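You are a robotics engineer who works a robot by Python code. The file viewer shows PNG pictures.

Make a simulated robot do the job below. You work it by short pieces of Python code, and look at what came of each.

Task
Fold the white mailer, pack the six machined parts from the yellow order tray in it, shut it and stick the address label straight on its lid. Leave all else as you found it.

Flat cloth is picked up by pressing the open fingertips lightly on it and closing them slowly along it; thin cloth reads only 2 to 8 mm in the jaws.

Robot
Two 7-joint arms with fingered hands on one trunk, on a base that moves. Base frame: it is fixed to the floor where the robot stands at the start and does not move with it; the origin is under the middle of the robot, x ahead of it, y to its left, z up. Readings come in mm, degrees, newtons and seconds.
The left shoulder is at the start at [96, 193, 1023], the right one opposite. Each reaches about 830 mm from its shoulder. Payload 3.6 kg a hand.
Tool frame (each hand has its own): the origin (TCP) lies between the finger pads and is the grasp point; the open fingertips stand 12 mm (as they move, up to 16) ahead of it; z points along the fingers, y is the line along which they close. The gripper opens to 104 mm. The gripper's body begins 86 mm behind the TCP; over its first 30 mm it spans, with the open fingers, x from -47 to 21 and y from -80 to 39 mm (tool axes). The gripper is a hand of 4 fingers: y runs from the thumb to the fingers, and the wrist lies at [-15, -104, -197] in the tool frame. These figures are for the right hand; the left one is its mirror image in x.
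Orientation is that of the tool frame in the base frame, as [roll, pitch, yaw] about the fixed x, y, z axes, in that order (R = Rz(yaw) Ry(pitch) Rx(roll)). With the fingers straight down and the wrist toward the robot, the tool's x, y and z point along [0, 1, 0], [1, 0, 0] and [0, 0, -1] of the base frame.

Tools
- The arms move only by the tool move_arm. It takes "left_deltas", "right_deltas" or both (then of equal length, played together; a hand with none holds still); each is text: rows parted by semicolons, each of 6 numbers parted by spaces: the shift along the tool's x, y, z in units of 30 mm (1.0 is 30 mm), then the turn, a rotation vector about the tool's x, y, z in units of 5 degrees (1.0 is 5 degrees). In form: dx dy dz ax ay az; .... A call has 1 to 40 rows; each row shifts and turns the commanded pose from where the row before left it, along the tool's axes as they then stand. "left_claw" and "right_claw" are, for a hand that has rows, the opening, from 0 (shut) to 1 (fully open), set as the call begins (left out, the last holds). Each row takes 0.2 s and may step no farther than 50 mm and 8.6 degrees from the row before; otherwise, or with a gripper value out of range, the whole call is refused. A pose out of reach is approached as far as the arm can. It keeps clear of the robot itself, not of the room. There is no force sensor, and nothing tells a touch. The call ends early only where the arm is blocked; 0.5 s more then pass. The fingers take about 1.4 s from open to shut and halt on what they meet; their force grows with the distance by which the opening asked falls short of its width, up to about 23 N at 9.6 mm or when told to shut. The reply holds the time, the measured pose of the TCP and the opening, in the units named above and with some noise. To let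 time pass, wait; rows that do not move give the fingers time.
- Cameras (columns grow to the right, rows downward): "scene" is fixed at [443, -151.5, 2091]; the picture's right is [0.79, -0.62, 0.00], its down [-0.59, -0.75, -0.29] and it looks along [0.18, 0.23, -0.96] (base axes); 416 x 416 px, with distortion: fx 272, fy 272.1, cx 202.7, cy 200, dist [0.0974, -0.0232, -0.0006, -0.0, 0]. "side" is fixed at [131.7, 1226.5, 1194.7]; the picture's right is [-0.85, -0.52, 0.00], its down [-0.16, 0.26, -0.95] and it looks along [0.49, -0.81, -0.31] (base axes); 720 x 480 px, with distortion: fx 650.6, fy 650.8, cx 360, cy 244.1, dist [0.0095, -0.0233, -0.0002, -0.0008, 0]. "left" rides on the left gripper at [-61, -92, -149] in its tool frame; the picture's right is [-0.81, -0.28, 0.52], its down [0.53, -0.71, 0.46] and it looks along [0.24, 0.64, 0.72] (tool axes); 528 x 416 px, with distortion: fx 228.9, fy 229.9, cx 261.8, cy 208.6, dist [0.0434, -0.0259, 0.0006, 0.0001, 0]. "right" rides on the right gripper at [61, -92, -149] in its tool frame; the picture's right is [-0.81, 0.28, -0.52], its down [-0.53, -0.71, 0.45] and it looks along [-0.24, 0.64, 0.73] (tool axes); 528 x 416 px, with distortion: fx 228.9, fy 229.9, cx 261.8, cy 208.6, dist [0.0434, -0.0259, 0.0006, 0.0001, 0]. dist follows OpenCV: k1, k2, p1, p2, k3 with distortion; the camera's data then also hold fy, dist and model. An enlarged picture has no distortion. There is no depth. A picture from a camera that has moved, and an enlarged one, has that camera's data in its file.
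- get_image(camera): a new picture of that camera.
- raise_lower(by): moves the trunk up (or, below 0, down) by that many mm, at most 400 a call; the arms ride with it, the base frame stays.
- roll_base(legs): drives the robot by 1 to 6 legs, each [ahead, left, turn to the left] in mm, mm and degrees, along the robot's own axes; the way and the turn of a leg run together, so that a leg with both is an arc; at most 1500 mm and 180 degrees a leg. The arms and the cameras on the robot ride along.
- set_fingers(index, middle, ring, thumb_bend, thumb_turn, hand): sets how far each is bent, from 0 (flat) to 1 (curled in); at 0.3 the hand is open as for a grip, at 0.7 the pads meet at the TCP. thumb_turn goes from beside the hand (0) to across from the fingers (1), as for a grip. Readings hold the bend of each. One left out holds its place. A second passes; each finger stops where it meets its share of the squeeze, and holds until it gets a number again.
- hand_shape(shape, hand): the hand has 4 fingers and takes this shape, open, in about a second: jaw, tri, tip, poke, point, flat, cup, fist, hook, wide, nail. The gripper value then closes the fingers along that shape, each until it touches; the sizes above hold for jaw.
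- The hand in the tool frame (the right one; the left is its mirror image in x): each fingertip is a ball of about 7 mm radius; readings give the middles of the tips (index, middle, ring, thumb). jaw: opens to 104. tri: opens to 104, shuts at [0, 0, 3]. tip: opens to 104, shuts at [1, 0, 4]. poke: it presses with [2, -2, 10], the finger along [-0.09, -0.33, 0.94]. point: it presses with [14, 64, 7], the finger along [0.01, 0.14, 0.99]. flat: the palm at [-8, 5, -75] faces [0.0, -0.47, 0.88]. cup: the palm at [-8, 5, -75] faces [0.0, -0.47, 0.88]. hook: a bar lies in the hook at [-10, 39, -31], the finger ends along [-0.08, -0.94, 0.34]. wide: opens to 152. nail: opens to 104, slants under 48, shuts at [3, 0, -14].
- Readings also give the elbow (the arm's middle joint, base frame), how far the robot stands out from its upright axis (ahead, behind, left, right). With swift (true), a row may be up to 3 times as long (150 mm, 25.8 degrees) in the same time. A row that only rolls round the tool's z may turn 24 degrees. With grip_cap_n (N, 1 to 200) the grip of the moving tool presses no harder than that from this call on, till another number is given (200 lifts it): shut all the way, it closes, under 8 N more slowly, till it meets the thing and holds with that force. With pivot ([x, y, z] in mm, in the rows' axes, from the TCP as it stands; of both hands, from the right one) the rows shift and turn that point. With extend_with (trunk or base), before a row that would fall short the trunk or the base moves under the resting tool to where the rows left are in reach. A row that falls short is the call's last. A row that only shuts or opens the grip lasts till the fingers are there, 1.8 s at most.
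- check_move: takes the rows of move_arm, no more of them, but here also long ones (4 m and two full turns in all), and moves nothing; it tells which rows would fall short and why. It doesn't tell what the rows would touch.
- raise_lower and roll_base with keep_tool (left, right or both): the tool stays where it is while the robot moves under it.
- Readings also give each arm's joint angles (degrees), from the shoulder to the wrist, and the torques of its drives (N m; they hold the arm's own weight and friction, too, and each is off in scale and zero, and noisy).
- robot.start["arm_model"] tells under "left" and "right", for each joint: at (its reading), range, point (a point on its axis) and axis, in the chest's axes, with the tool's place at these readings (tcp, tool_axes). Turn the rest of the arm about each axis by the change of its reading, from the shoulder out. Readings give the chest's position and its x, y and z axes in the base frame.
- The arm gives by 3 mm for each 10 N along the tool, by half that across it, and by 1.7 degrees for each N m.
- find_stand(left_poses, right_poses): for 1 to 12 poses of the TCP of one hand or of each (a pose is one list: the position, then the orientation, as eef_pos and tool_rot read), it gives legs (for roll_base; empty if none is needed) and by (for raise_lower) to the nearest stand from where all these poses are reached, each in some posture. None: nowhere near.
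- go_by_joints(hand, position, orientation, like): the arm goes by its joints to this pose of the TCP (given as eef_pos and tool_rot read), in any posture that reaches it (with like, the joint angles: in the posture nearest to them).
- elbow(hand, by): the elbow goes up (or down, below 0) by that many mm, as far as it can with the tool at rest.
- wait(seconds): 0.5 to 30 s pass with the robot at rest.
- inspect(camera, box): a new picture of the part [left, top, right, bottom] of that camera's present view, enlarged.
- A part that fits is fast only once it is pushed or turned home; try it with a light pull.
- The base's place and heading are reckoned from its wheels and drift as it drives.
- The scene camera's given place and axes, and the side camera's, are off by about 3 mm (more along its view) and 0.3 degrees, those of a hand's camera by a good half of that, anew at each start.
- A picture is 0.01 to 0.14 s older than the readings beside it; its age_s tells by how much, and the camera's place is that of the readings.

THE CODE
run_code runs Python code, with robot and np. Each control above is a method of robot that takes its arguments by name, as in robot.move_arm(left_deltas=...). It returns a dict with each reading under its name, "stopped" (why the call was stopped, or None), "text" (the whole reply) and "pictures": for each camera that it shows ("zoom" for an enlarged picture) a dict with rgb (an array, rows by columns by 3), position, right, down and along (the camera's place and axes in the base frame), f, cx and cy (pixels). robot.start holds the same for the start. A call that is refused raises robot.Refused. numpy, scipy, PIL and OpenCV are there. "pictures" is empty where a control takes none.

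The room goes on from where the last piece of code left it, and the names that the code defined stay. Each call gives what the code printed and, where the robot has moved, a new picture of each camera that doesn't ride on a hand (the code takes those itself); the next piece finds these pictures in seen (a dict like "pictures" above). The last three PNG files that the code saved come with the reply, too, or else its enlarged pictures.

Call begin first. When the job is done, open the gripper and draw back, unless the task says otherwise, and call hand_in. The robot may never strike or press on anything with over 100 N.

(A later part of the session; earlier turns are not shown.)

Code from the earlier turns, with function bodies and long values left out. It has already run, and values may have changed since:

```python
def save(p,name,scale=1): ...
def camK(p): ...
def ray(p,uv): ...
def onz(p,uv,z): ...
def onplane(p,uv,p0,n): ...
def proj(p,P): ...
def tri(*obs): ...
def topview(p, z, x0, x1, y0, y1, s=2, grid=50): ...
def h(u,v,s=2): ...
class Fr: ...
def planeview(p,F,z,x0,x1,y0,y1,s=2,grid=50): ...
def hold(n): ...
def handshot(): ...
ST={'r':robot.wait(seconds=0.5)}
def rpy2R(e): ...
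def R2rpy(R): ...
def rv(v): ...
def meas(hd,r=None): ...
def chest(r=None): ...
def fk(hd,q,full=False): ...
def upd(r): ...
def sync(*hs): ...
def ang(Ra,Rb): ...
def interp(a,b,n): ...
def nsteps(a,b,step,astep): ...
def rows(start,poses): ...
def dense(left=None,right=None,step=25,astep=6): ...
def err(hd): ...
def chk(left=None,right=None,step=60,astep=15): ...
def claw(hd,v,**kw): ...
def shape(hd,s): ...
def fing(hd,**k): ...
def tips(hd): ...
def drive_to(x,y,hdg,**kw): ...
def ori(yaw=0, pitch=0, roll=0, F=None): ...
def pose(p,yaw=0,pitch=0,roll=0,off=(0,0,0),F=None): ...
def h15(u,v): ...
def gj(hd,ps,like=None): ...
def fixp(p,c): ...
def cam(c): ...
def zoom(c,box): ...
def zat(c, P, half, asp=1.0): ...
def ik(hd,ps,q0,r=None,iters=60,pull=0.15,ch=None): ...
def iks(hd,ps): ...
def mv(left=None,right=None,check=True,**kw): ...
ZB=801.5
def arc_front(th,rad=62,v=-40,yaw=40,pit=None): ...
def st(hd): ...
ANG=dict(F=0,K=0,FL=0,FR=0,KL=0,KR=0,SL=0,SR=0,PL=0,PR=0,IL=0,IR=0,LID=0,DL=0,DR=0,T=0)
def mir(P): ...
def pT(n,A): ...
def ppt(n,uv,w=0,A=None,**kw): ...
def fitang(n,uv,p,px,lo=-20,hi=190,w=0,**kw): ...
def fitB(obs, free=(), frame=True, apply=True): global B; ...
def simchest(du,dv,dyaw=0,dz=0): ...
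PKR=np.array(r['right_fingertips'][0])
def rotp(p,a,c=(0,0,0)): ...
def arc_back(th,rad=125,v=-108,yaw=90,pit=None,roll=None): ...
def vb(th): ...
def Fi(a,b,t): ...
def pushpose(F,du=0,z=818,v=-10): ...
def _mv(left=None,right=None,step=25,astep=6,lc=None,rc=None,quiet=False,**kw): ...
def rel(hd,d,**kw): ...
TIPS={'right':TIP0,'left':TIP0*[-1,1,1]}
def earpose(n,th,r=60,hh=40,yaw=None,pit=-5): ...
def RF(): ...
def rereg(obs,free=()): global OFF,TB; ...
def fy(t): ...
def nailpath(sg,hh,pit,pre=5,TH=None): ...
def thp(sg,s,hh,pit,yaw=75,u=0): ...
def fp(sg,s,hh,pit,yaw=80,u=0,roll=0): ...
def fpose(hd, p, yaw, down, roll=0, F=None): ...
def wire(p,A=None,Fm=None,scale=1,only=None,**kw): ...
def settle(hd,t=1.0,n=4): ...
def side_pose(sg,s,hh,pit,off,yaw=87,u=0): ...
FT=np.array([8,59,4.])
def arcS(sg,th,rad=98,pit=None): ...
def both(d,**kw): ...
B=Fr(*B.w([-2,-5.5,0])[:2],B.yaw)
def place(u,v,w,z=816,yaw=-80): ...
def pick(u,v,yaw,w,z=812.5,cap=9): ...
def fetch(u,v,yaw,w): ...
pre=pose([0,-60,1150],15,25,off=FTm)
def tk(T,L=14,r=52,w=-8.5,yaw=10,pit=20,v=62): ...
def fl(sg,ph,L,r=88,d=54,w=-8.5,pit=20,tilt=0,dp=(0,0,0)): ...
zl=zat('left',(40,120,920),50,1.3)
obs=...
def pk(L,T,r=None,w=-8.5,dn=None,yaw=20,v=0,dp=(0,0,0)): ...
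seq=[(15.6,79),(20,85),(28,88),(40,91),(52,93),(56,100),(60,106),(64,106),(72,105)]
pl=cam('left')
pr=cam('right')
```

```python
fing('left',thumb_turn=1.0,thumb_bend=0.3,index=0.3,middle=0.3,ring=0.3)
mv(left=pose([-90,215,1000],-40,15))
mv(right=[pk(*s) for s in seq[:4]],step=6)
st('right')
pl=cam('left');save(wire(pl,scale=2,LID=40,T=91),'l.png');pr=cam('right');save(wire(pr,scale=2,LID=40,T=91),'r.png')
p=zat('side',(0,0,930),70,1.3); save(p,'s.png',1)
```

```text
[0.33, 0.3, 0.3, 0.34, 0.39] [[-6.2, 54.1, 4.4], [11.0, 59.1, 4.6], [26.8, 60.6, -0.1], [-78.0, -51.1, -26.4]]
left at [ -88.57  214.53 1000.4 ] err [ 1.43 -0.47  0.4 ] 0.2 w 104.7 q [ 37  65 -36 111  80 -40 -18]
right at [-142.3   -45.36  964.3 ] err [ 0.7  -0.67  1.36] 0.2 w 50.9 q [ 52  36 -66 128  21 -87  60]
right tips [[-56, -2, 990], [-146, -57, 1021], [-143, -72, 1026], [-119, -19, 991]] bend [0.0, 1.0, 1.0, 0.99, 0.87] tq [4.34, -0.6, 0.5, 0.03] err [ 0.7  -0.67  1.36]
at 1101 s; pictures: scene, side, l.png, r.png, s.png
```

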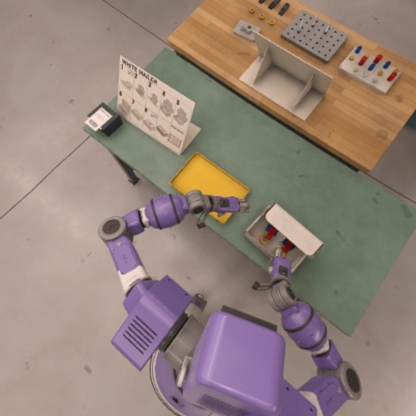

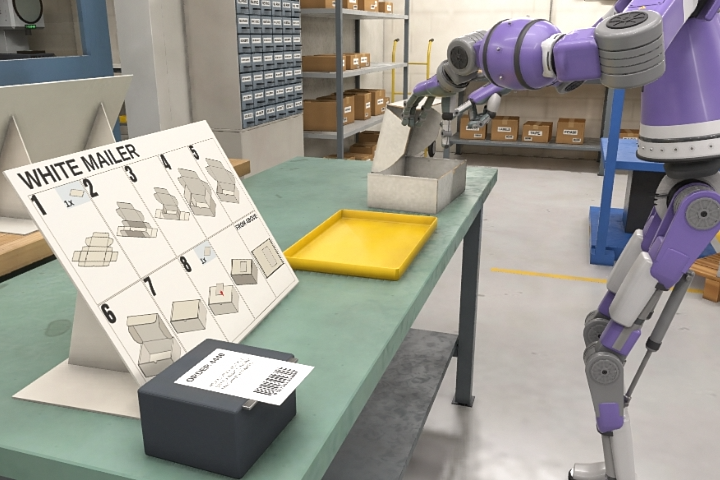

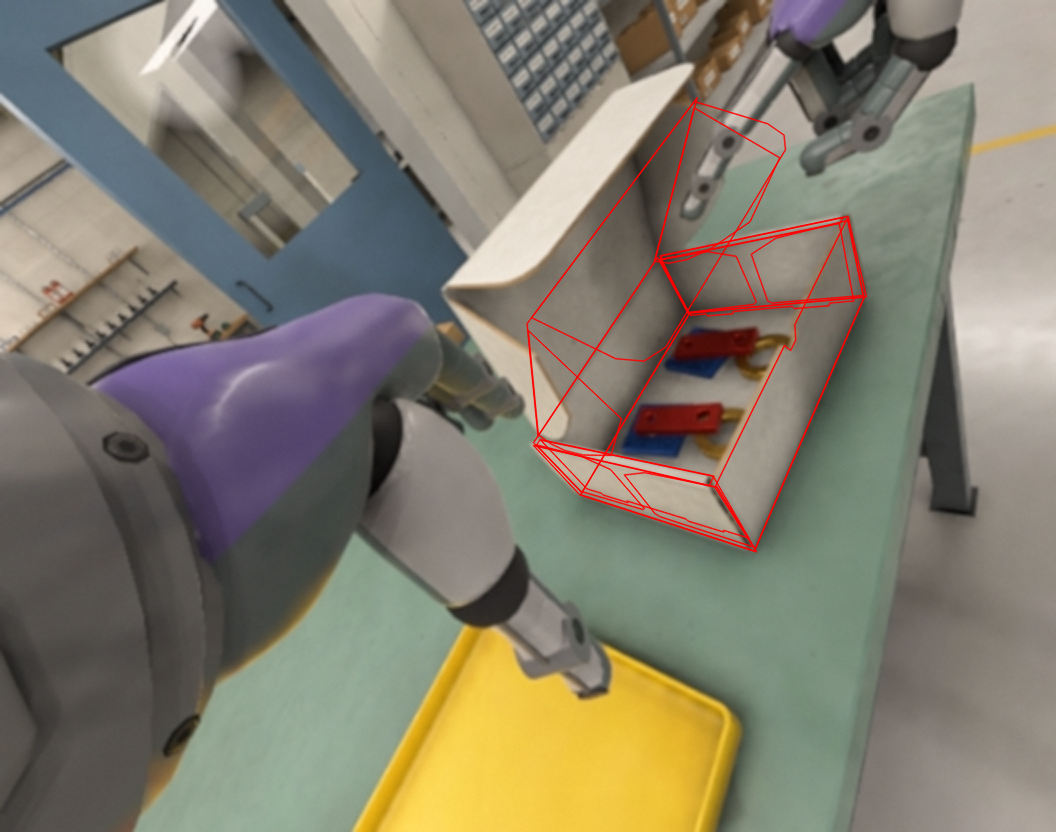

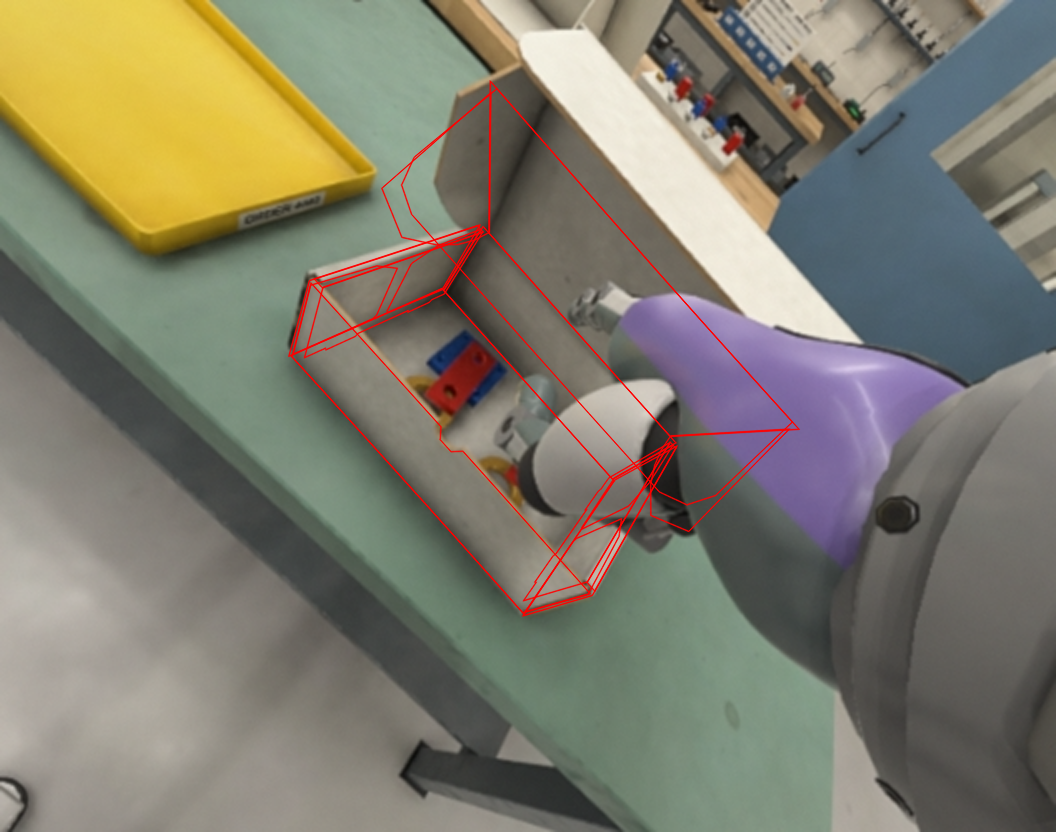

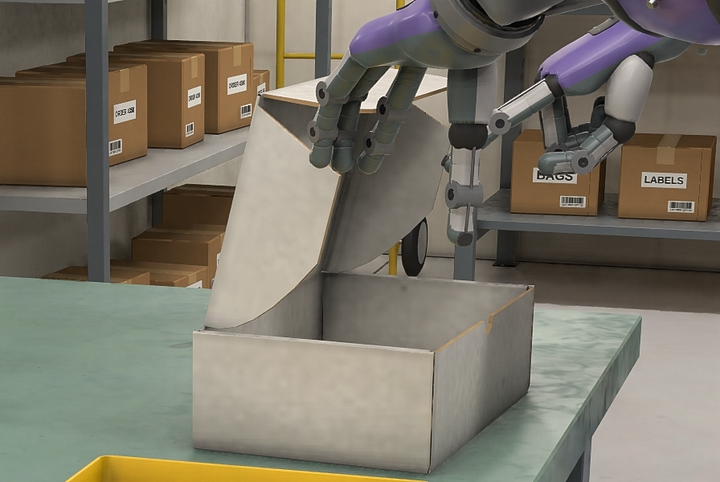

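```python
mv(right=pk(40,91,dp=(-70,-40,0)))
p=zoom('side',[355,150,405,190]); save(p,'s.png',1.4)
zl=zat('left',(65,120,890),22,1.3);save(zl,'z.png',1.6)
zr=zat('right',(65,120,890),22,1.3);save(zr,'z2.png',1.6)
```

```text
right at [-211.69  -85.07  963.1 ] err [ 1.31 -0.38  0.16] 0.2 w 50.9 q [ 45  45 -69 143  14 -90  65]
at 1102 s; pictures: scene, side, s.png, z.png, z2.png
```

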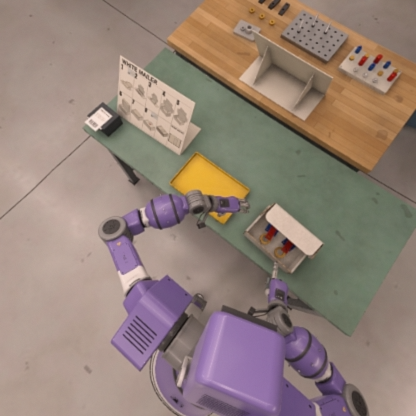

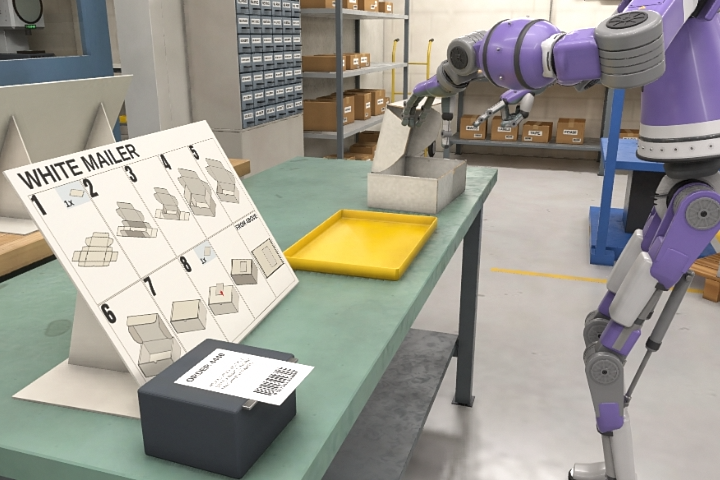

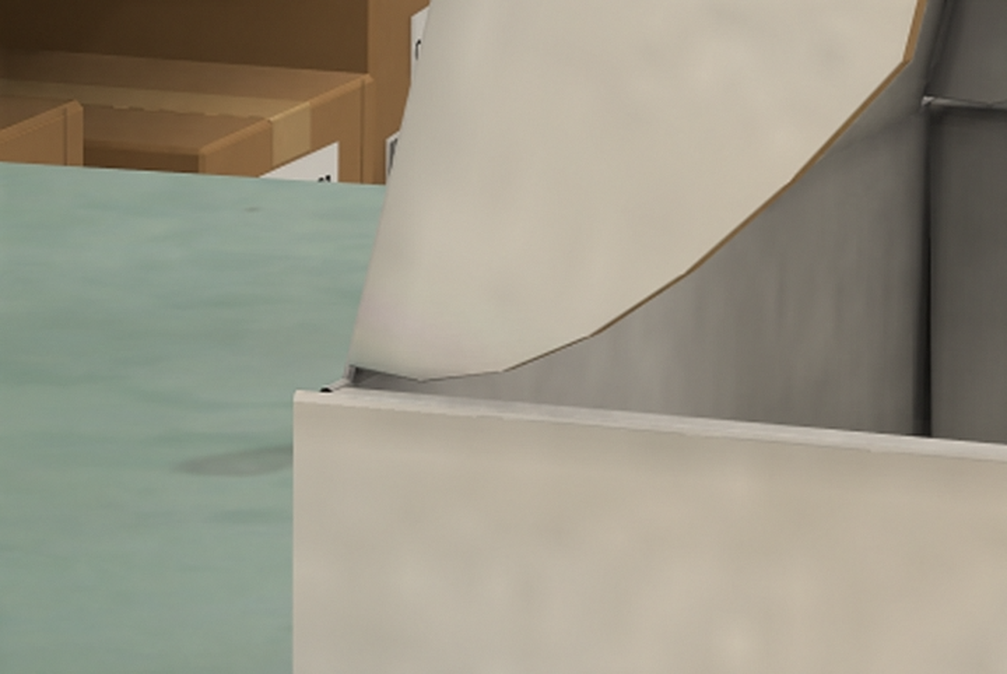

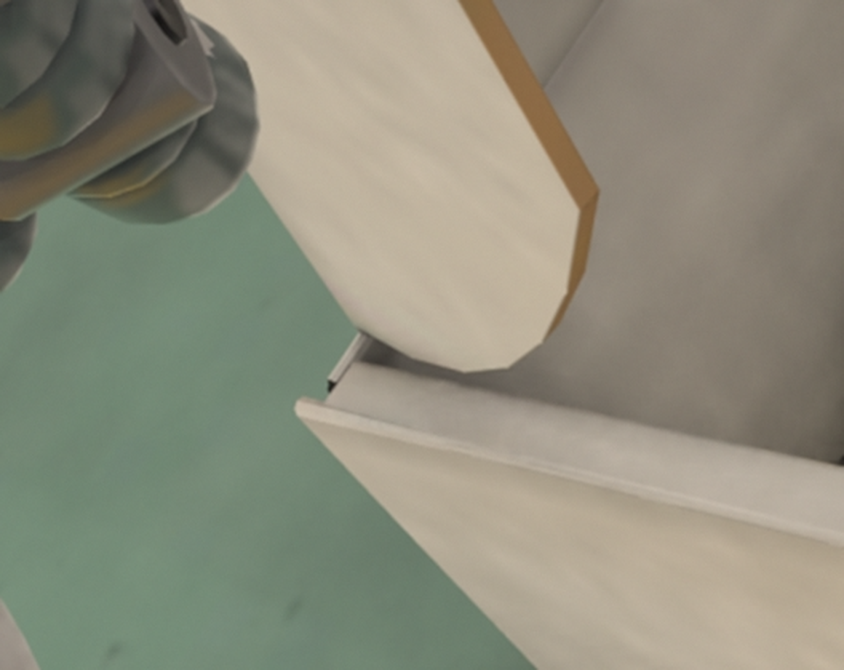

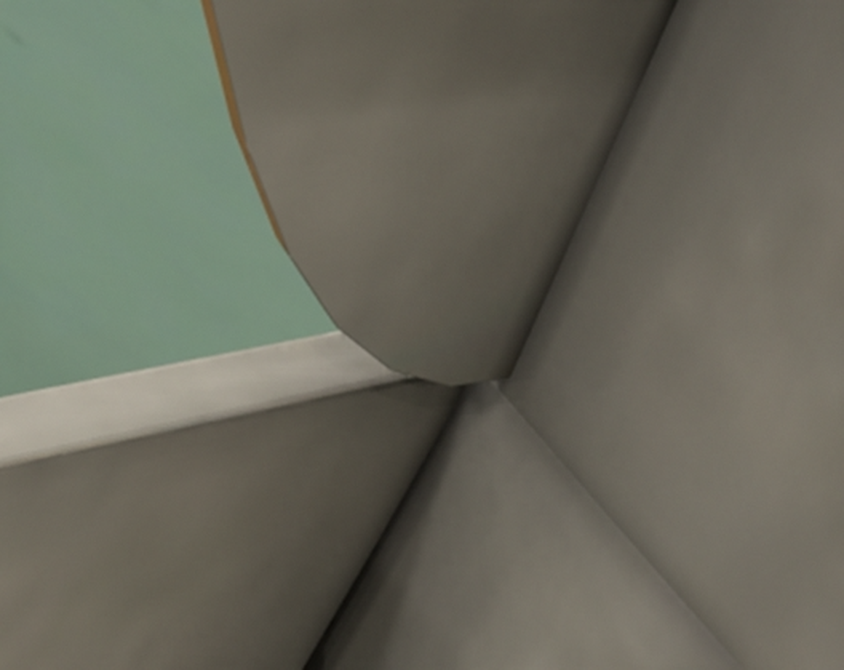

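```python
mv(right=pose([-130,-230,1020],35,20))
shape('right','jaw');shape('left','jaw');claw('right',1.0);claw('left',1.0)
ANG.update(LID=17)
def sq(sg,L,ph=97,w=-8.5,dp=(0,0,0)): return fl(sg,ph,L,r=120,d=30,w=w,pit=5,tilt=-27+0.75*(L-17),dp=dp)
pre={sg:[sq(sg,17,ph=81,w=-100,dp=(-40,0,20)),sq(sg,17,ph=81,w=-22)] for sg in (1,-1)}
arcs={sg:[sq(sg,L) for L in (17,24,31,38,45,52,58)] for sg in (1,-1)}
print(chk(left=pre[1]+arcs[1],right=pre[-1]+arcs[-1]))
mv(left=pre[1],right=pre[-1],step=20)
st('left');st('right')
pl=cam('left');save(wire(pl,scale=2),'l.png');pr=cam('right');save(wire(pr,scale=2),'r.png')
```

```text
right hand would fall short: row 1, 2 (row 1: joint 4 at its end (1 is at the shoulder); short by 7.0 mm and 1.0 degrees; another posture of the arm reaches the last pose; with extend_with the robot looks for a place from which the rows are in reach)
right fingertips at the last pose, as now bent (base frame): [[797.0, -397.0, 1075.0], [734.0, -488.0, 1071.0], [742.0, -502.0, 1075.0], [748.0, -435.0, 1055.0]]
Traceback (most recent call last):
  File "code135", line 1, in <module>
    mv(right=pose([-130,-230,1020],35,20))
    ~~^^^^^^^^^^^^^^^^^^^^^^^^^^^^^^^^^^^^
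  File "code18", line 9, in mv
    print(t);raise RuntimeError('not in reach')
             ^^^^^^^^^^^^^^^^^^^^^^^^^^^^^^^^^^
RuntimeError: not in reach
at 1102 s; pictures: scene, side
```

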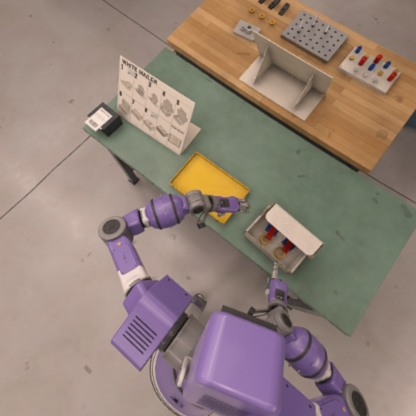

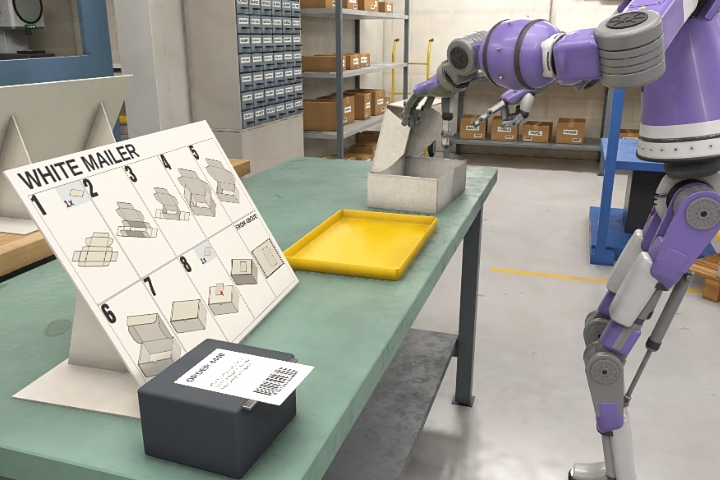

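```python
mv(right=[pose([-175,-140,960],30,10),pose([-120,-240,990],35,20)])
shape('right','jaw');shape('left','jaw');claw('right',1.0);claw('left',1.0)
ANG.update(LID=17)
def sq(sg,L,ph=97,w=-8.5,dp=(0,0,0)): return fl(sg,ph,L,r=120,d=30,w=w,pit=5,tilt=-27+0.75*(L-17),dp=dp)
pre={sg:[sq(sg,17,ph=81,w=-100,dp=(-40,0,20)),sq(sg,17,ph=81,w=-22)] for sg in (1,-1)}
arcs={sg:[sq(sg,L) for L in (17,24,31,38,45,52,58)] for sg in (1,-1)}
print(chk(left=pre[1]+arcs[1],right=pre[-1]+arcs[-1]))
mv(left=pre[1],right=pre[-1],step=20)
st('left');st('right')
pl=cam('left');save(wire(pl,scale=2),'l.png');pr=cam('right');save(wire(pr,scale=2),'r.png')
```

```text
right at [-120.67 -239.45  990.7 ] err [-0.67  0.55  0.7 ] 0.3 w 50.9 q [ 39  87 -60 129  15 -18  59]
right width 98.2 [0.31, 0.3, 0.3, 0.33, 0.97]
left width 97.0 [0.31, 0.3, 0.3, 0.34, 0.97]
every row is in reach
left fingertips at the last pose, as now bent (base frame): [[788.0, -99.0, 942.0], [791.0, -100.0, 925.0], [792.0, -95.0, 909.0], [675.0, -126.0, 928.0]]
right fingertips at the last pose, as now bent (base frame): [[825.0, -342.0, 942.0], [828.0, -340.0, 925.0], [831.0, -344.0, 908.0], [709.0, -350.0, 928.0]]
left at [ -15.13  142.72 1028.3 ] err [ 2.05  0.46 -0.93] 0.2 w 97.0 q [ 41  47 -39  84 121 -37  37]
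right at [ -14.84 -143.06 1027.5 ] err [ 2.33 -0.79 -1.73] 0.1 w 98.2 q [ 40  60 -52  99 130 -14  38]
left tips [[39, 145, 1008], [33, 143, 992], [26, 148, 977], [-67, 135, 1055]] bend [0.31, 0.3, 0.3, 0.34, 0.97] tq [4.09, 0.55, 0.36, -0.1] err [ 2.05  0.46 -0.93]
right tips [[39, -145, 1007], [33, -144, 990], [26, -148, 976], [-68, -135, 1054]] bend [0.31, 0.3, 0.3, 0.33, 0.97] tq [3.99, -0.01, 0.5, -0.01] err [ 2.33 -0.79 -1.73]
at 1116 s; pictures: scene, side, l.png, r.png
```

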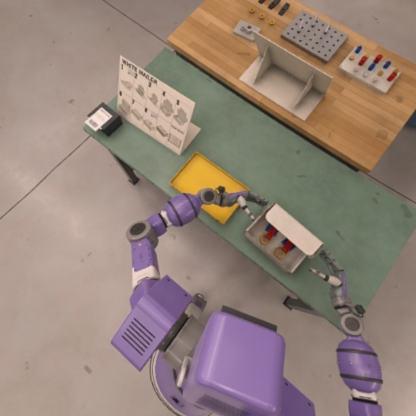

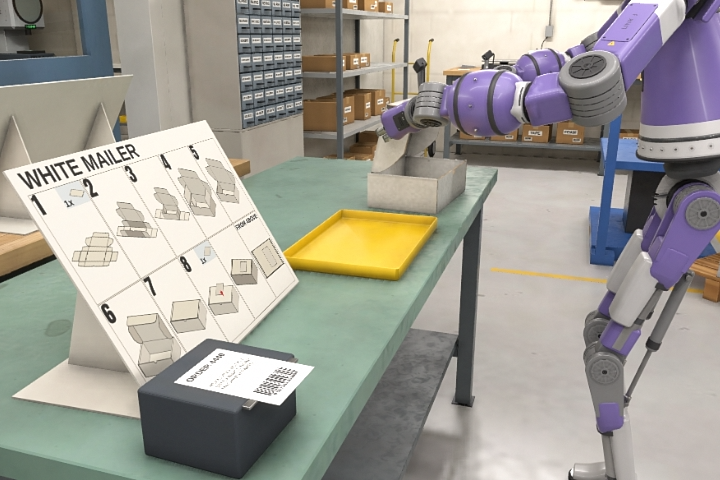

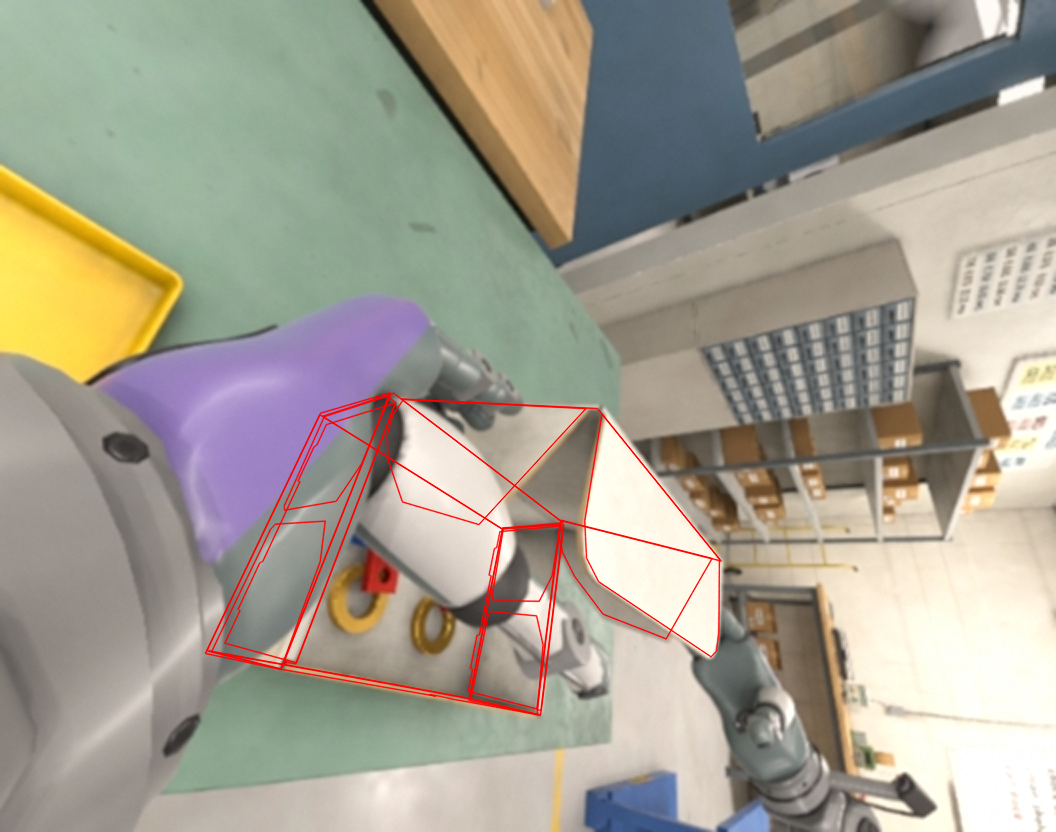

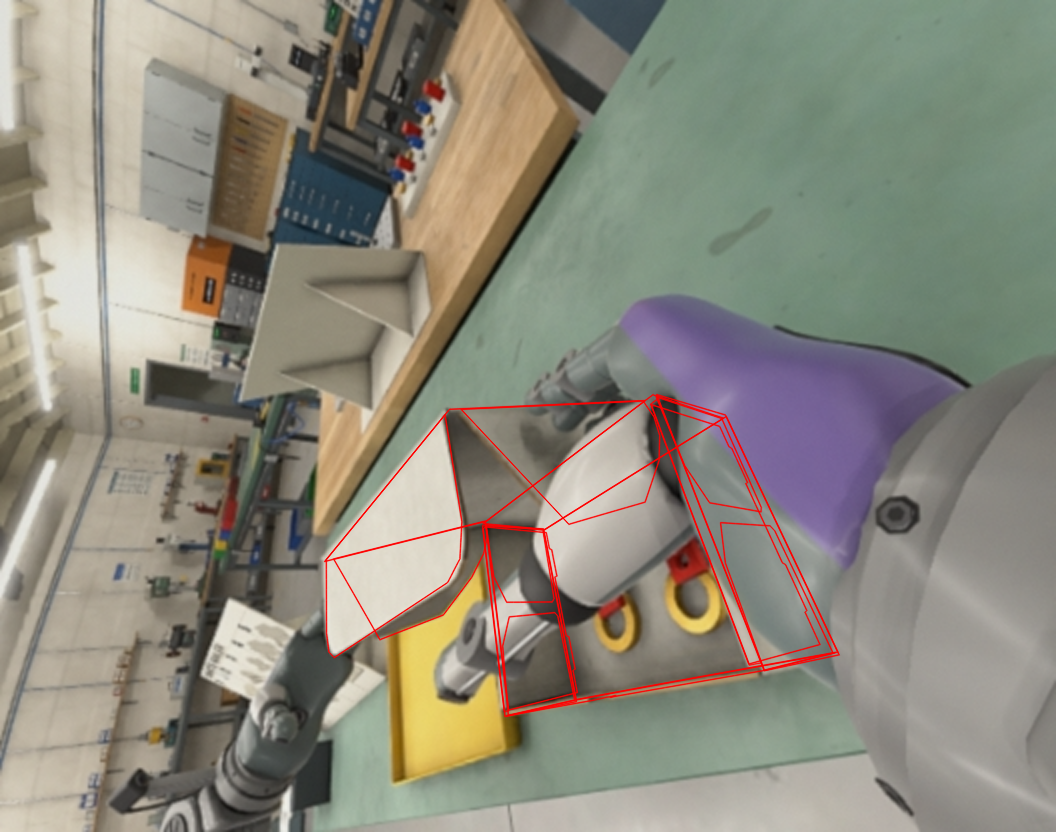

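```python
def sq(sg,L,ph=98,w=-8.5,dp=(0,0,0)): return fl(sg,ph,L,r=122,d=35,w=w,pit=5,tilt=-25+0.7*(L-17),dp=dp)
mv(left=[sq(1,17,ph=81,w=-14),sq(1,17)],right=[sq(-1,17,ph=81,w=-14),sq(-1,17)],step=4)
st('left');st('right')
mv(left=[sq(1,L) for L in (24,30,36)],right=[sq(-1,L) for L in (24,30,36)],step=5)
st('left');st('right')
pl=cam('left');save(wire(pl,scale=2,LID=36,DL=95,DR=95),'l.png');pr=cam('right');save(wire(pr,scale=2,LID=36,DL=95,DR=95),'r.png')
p=zoom('side',[350,110,480,220]); save(p,'s.png',1.4)
```

```text
left at [ -26.13  119.97 1026.6 ] err [ 2.14  0.58 -0.37] 0.6 w 97.6 q [ 39  47 -40  89 118 -32  38]
right at [ -26.25 -119.88 1026.5 ] err [ 2.02 -0.49 -0.47] 0.3 w 98.2 q [ 41  59 -55 102 127  -8  39]
left tips [[28, 122, 1007], [24, 121, 991], [17, 126, 976], [-79, 112, 1052]] bend [0.31, 0.3, 0.3, 0.34, 0.97] tq [4.96, 0.54, 0.11, -0.13] err [ 2.14  0.58 -0.37]
right tips [[28, -122, 1008], [23, -121, 991], [16, -125, 976], [-79, -112, 1052]] bend [0.31, 0.3, 0.3, 0.33, 0.97] tq [4.62, -0.09, 0.12, -0.03] err [ 2.02 -0.49 -0.47]
left at [-65.6  118.84 986.6 ] err [ 1.14 -0.55 -0.71] 0.2 w 97.6 q [ 22  39 -24  88 126 -36   8]
right at [ -65.27 -119.46  987.  ] err [ 1.47 -0.07 -0.31] 0.7 w 98.2 q [ 12  42 -23 100 128 -19   7]
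left tips [[-8, 121, 981], [-10, 119, 964], [-12, 124, 948], [-123, 111, 999]] bend [0.31, 0.3, 0.3, 0.34, 0.97] tq [5.07, 0.54, -0.19, -0.16] err [ 1.14 -0.55 -0.71]
right tips [[-8, -122, 981], [-10, -121, 964], [-13, -125, 948], [-124, -112, 999]] bend [0.31, 0.3, 0.3, 0.33, 0.97] tq [5.66, 0.28, -0.16, -0.1] err [ 1.47 -0.07 -0.31]
at 1128 s; pictures: scene, side, l.png, r.png, s.png
```

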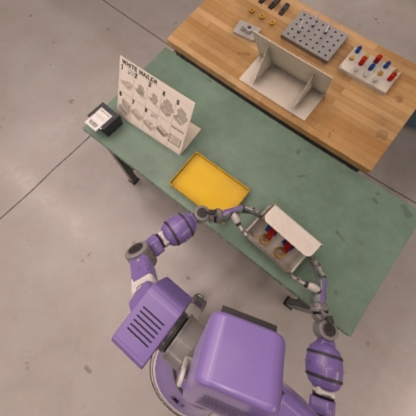

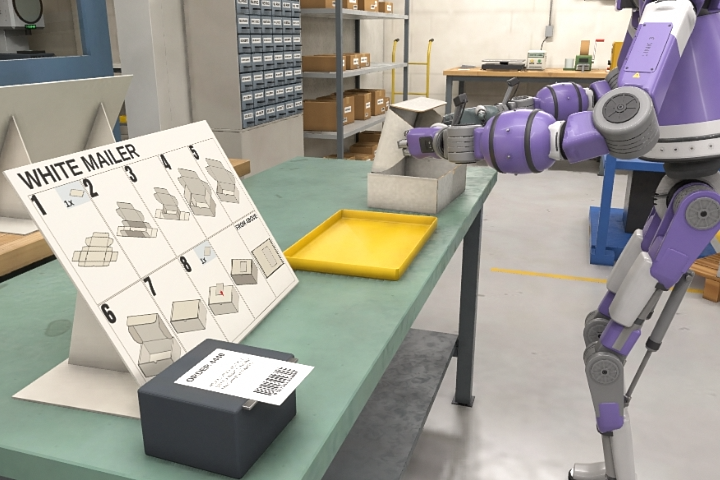

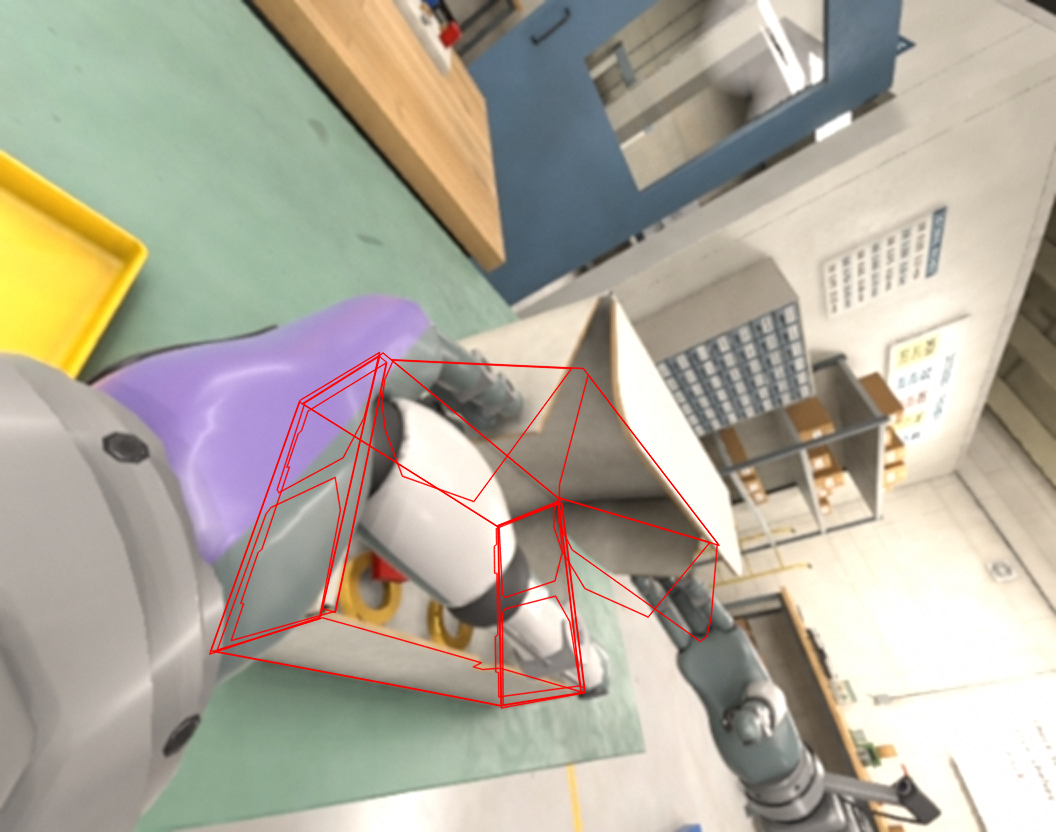

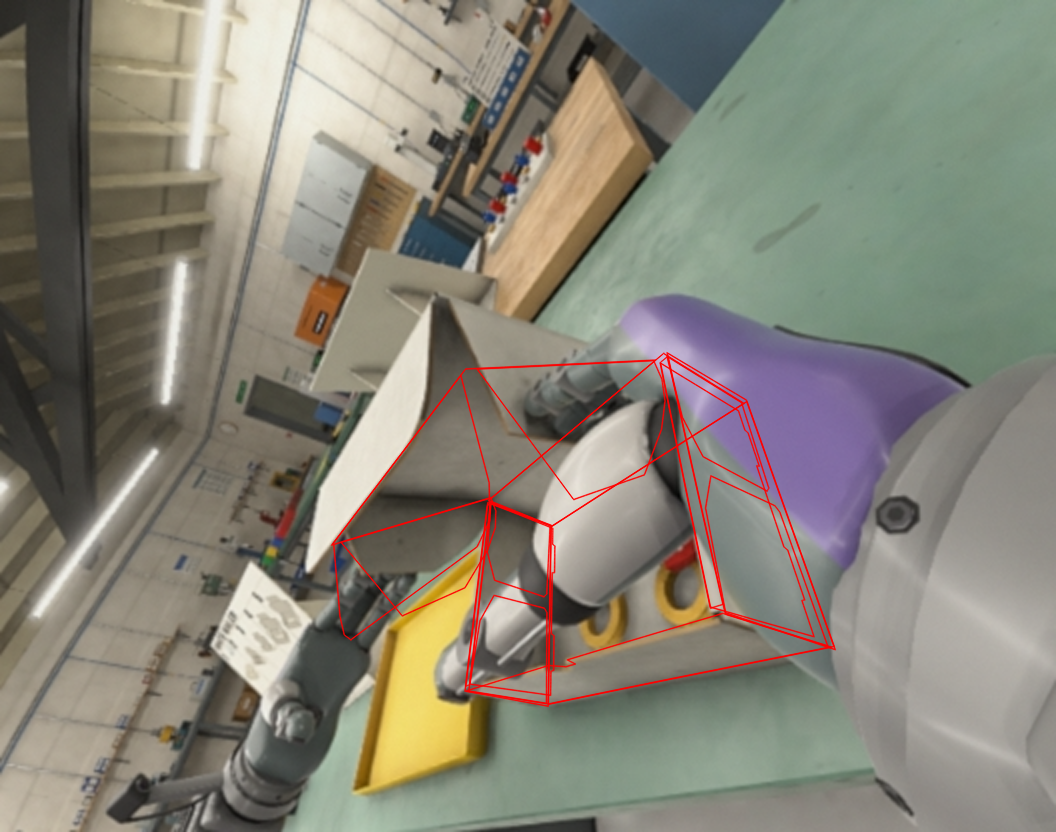

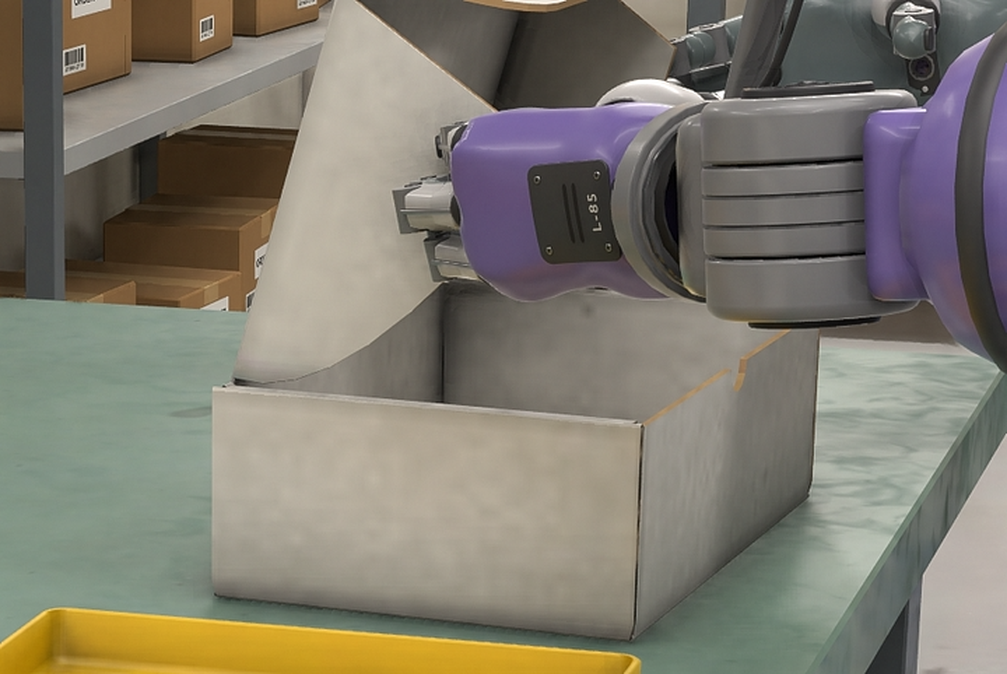

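```python
mv(left=sq(1,36,w=-35),right=sq(-1,36,w=-35),step=8)
def sq(sg,L,ph=100,w=-8.5,dp=(0,0,0),d=21): return fl(sg,ph,L,r=120,d=d,w=w,pit=27,tilt=-12+0.5*(L-17),dp=dp)
print(chk(left=[sq(1,17,ph=81,w=-30)]+[sq(1,L) for L in (17,30,45,58)],right=[sq(-1,17,ph=81,w=-30)]+[sq(-1,L) for L in (17,30,45,58)]))
mv(left=[sq(1,17,ph=81,w=-30),sq(1,17,ph=81,w=-14)],right=[sq(-1,17,ph=81,w=-30),sq(-1,17,ph=81,w=-14)],step=10)
st('left');st('right')
mv(left=[sq(1,17)],right=[sq(-1,17)],step=3)
st('left');st('right')
mv(left=[sq(1,L) for L in (23,29)],right=[sq(-1,L) for L in (23,29)],step=4)
st('left');st('right')
pl=cam('left');save(wire(pl,scale=2,LID=29,DL=97,DR=97),'l.png');pr=cam('right');save(wire(pr,scale=2,LID=29,DL=97,DR=97),'r.png')
p=zoom('side',[350,110,480,220]); save(p,'s.png',1.4)
```

```text
left at [-68.63 145.65 984.3 ] err [ 1.17  0.02 -0.95] 0.3 w 96.7 q [ 21  40 -22  85 129 -40   5]
right at [ -68.97 -145.3   985.8 ] err [0.83 0.33 0.55] 0.5 w 103.0 q [  9  44 -19  99 132 -23   4]
every row is in reach
left fingertips at the last pose, as now bent (base frame): [[791.0, -99.0, 948.0], [796.0, -99.0, 932.0], [796.0, -94.0, 916.0], [699.0, -167.0, 927.0]]
right fingertips at the last pose, as now bent (base frame): [[829.0, -340.0, 949.0], [834.0, -340.0, 932.0], [836.0, -343.0, 915.0], [719.0, -304.0, 927.0]]
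left at [ -12.16  111.67 1015.5 ] err [ 0.87  0.78 -1.13] 0.3 w 96.7 q [ 48  54 -68 102 128  16  27]
right at [ -12.74 -111.3  1017.7 ] err [ 0.29 -0.4   1.07] 0.2 w 103.0 q [ 32  52 -53 110 142  27   5]
left tips [[40, 135, 1010], [38, 136, 994], [35, 140, 978], [-62, 82, 1026]] bend [0.31, 0.3, 0.3, 0.34, 0.97] tq [3.2, -0.28, 0.28, -0.14] err [ 0.87  0.78 -1.13]
right tips [[39, -135, 1013], [38, -136, 996], [34, -138, 980], [-65, -82, 1029]] bend [0.31, 0.3, 0.3, 0.3, 0.97] tq [5.0, -0.53, 0.15, -0.09] err [ 0.29 -0.4   1.07]
left at [ -14.05  100.43 1014.9 ] err [ 2.46  1.93 -0.79] 0.6 w 97.3 q [ 49  53 -71 103 131  19  24]
right at [ -15.1  -100.69 1016.1 ] err [ 1.4  -2.19  0.41] 0.5 w 103.0 q [ 33  51 -55 111 143  29   3]
left tips [[39, 123, 1009], [38, 125, 993], [33, 129, 977], [-64, 71, 1026]] bend [0.3, 0.3, 0.3, 0.34, 0.97] tq [4.58, -0.35, -0.16, -0.22] err [ 2.46  1.93 -0.79]
right tips [[38, -125, 1010], [36, -125, 994], [31, -128, 978], [-67, -71, 1027]] bend [0.3, 0.29, 0.3, 0.3, 0.97] tq [5.77, -0.66, -0.5, -0.08] err [ 1.4  -2.19  0.41]
left at [-38.11  99.39 996.4 ] err [ 2.19  0.89 -0.54] 0.1 w 95.5 q [ 36  51 -61 101 102  19  42]
right at [-40.37 -99.11 995.4 ] err [-0.07 -0.61 -1.54] 0.5 w 101.5 q [ 21  46 -46 109 120  25  14]
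left tips [[16, 124, 997], [15, 122, 980], [13, 127, 964], [-89, 70, 1002]] bend [0.31, 0.3, 0.3, 0.34, 0.97] tq [4.83, -0.26, 0.11, -0.18] err [ 2.19  0.89 -0.54]
right tips [[13, -125, 996], [12, -123, 978], [10, -126, 962], [-93, -70, 1001]] bend [0.31, 0.3, 0.3, 0.3, 0.97] tq [6.28, -0.53, -0.27, -0.05] err [-0.07 -0.61 -1.54]
at 1142 s; pictures: scene, side, l.png, r.png, s.png
```

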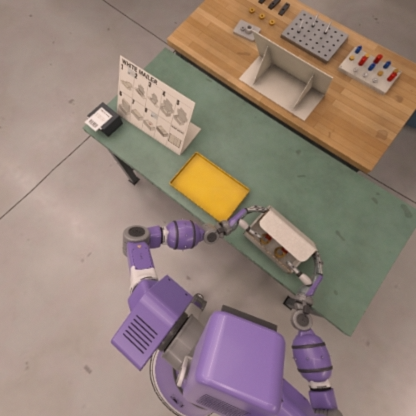

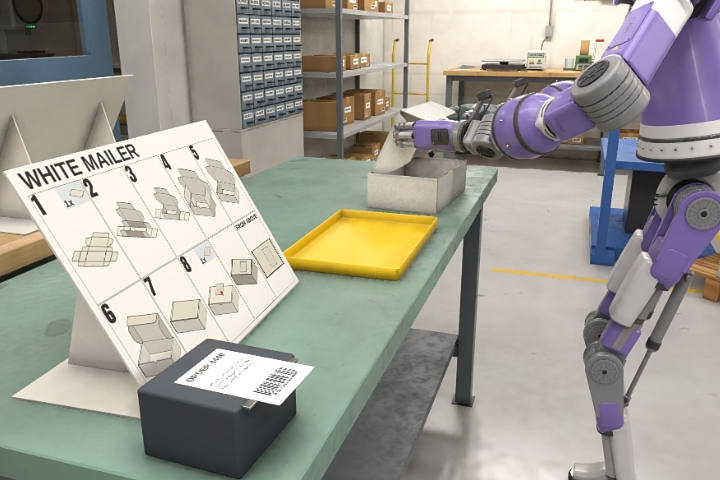

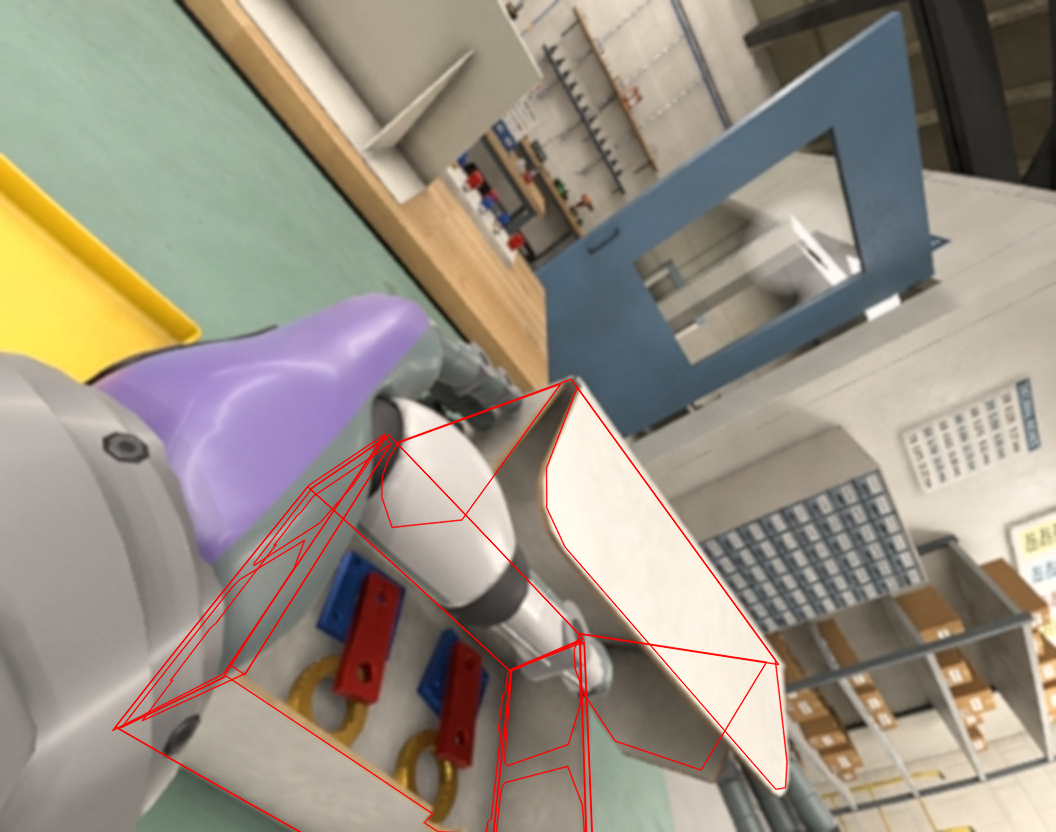

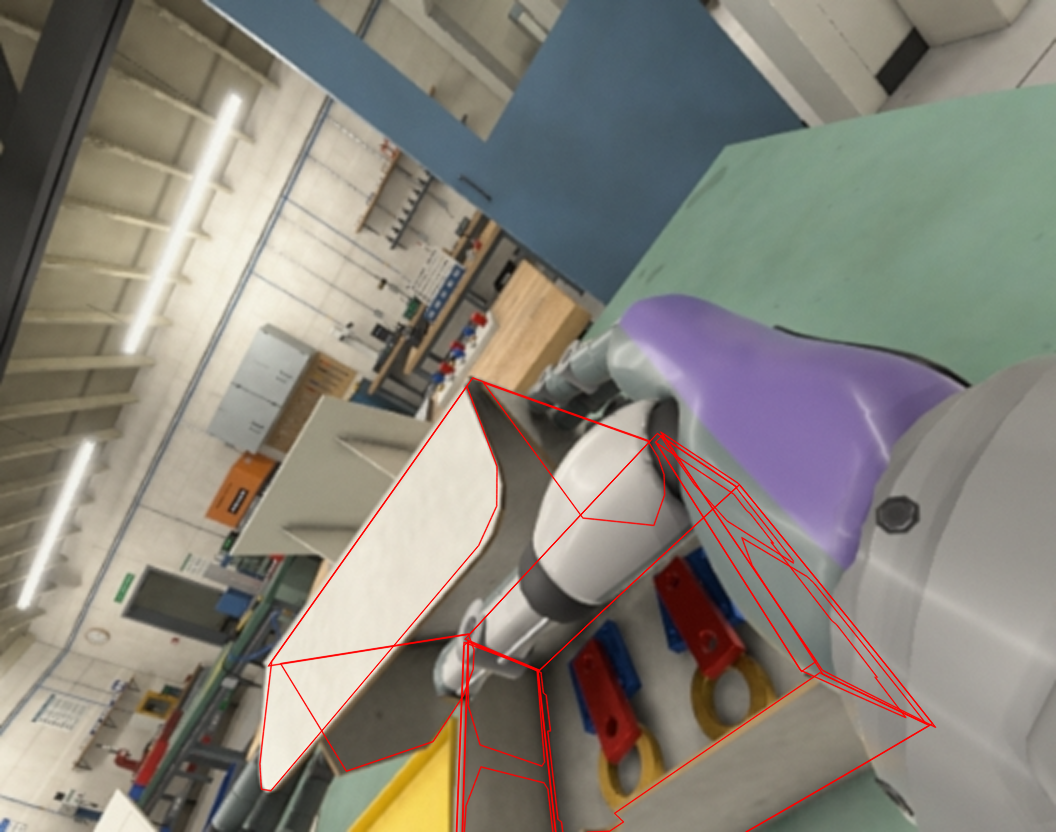

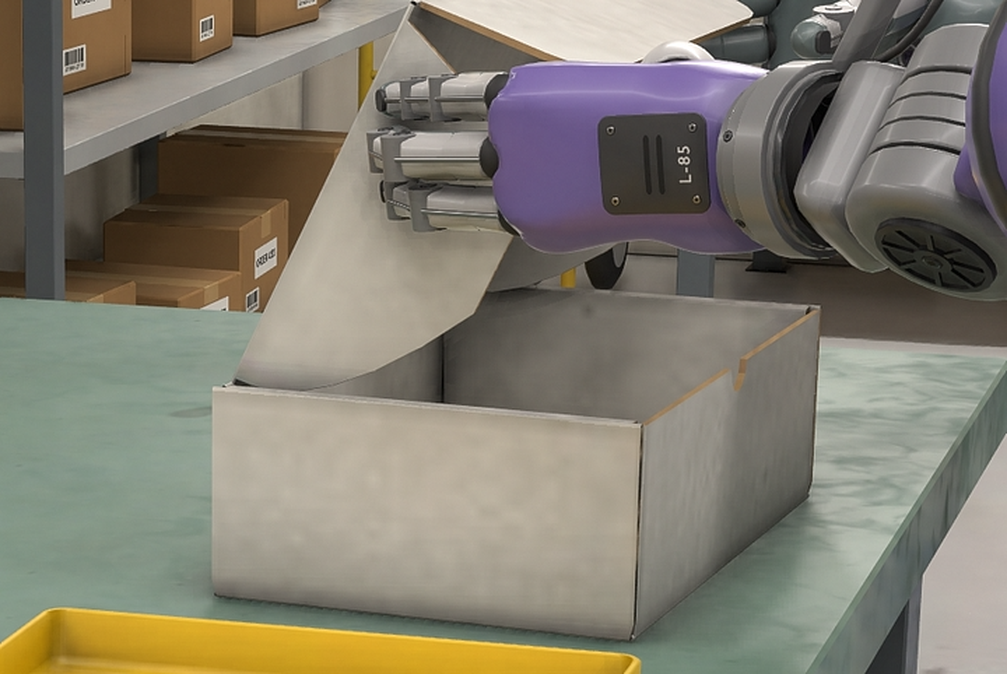

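```python
mv(left=[sq(1,L,ph=102) for L in (35,40,46)],right=[sq(-1,L,ph=102) for L in (35,40,46)],step=4)
st('left');st('right')
pl=cam('left');save(wire(pl,scale=2,LID=46,DL=95,DR=95),'l.png');pr=cam('right');save(wire(pr,scale=2,LID=46,DL=95,DR=95),'r.png')
p=zoom('side',[350,110,480,220]); save(p,'s.png',1.4)
```

```text
left at [-66.73  97.05 962.6 ] err [ 0.63 -0.68 -0.29] 0.2 w 95.3 q [ 33  48 -66  94  75  33  61]
right at [-66.59 -97.18 963.3 ] err [0.77 0.55 0.41] 0.4 w 101.5 q [ 16  42 -48 101  83  30  41]
left tips [[-14, 122, 970], [-11, 120, 953], [-12, 125, 938], [-118, 68, 960]] bend [0.32, 0.3, 0.3, 0.34, 0.97] tq [4.3, -0.28, 0.77, -0.12] err [ 0.63 -0.68 -0.29]
right tips [[-14, -123, 971], [-12, -121, 954], [-12, -124, 938], [-120, -68, 961]] bend [0.31, 0.3, 0.3, 0.3, 0.97] tq [5.6, -0.53, 0.73, -0.05] err [0.77 0.55 0.41]
at 1145 s; pictures: scene, side, l.png, r.png, s.png
```

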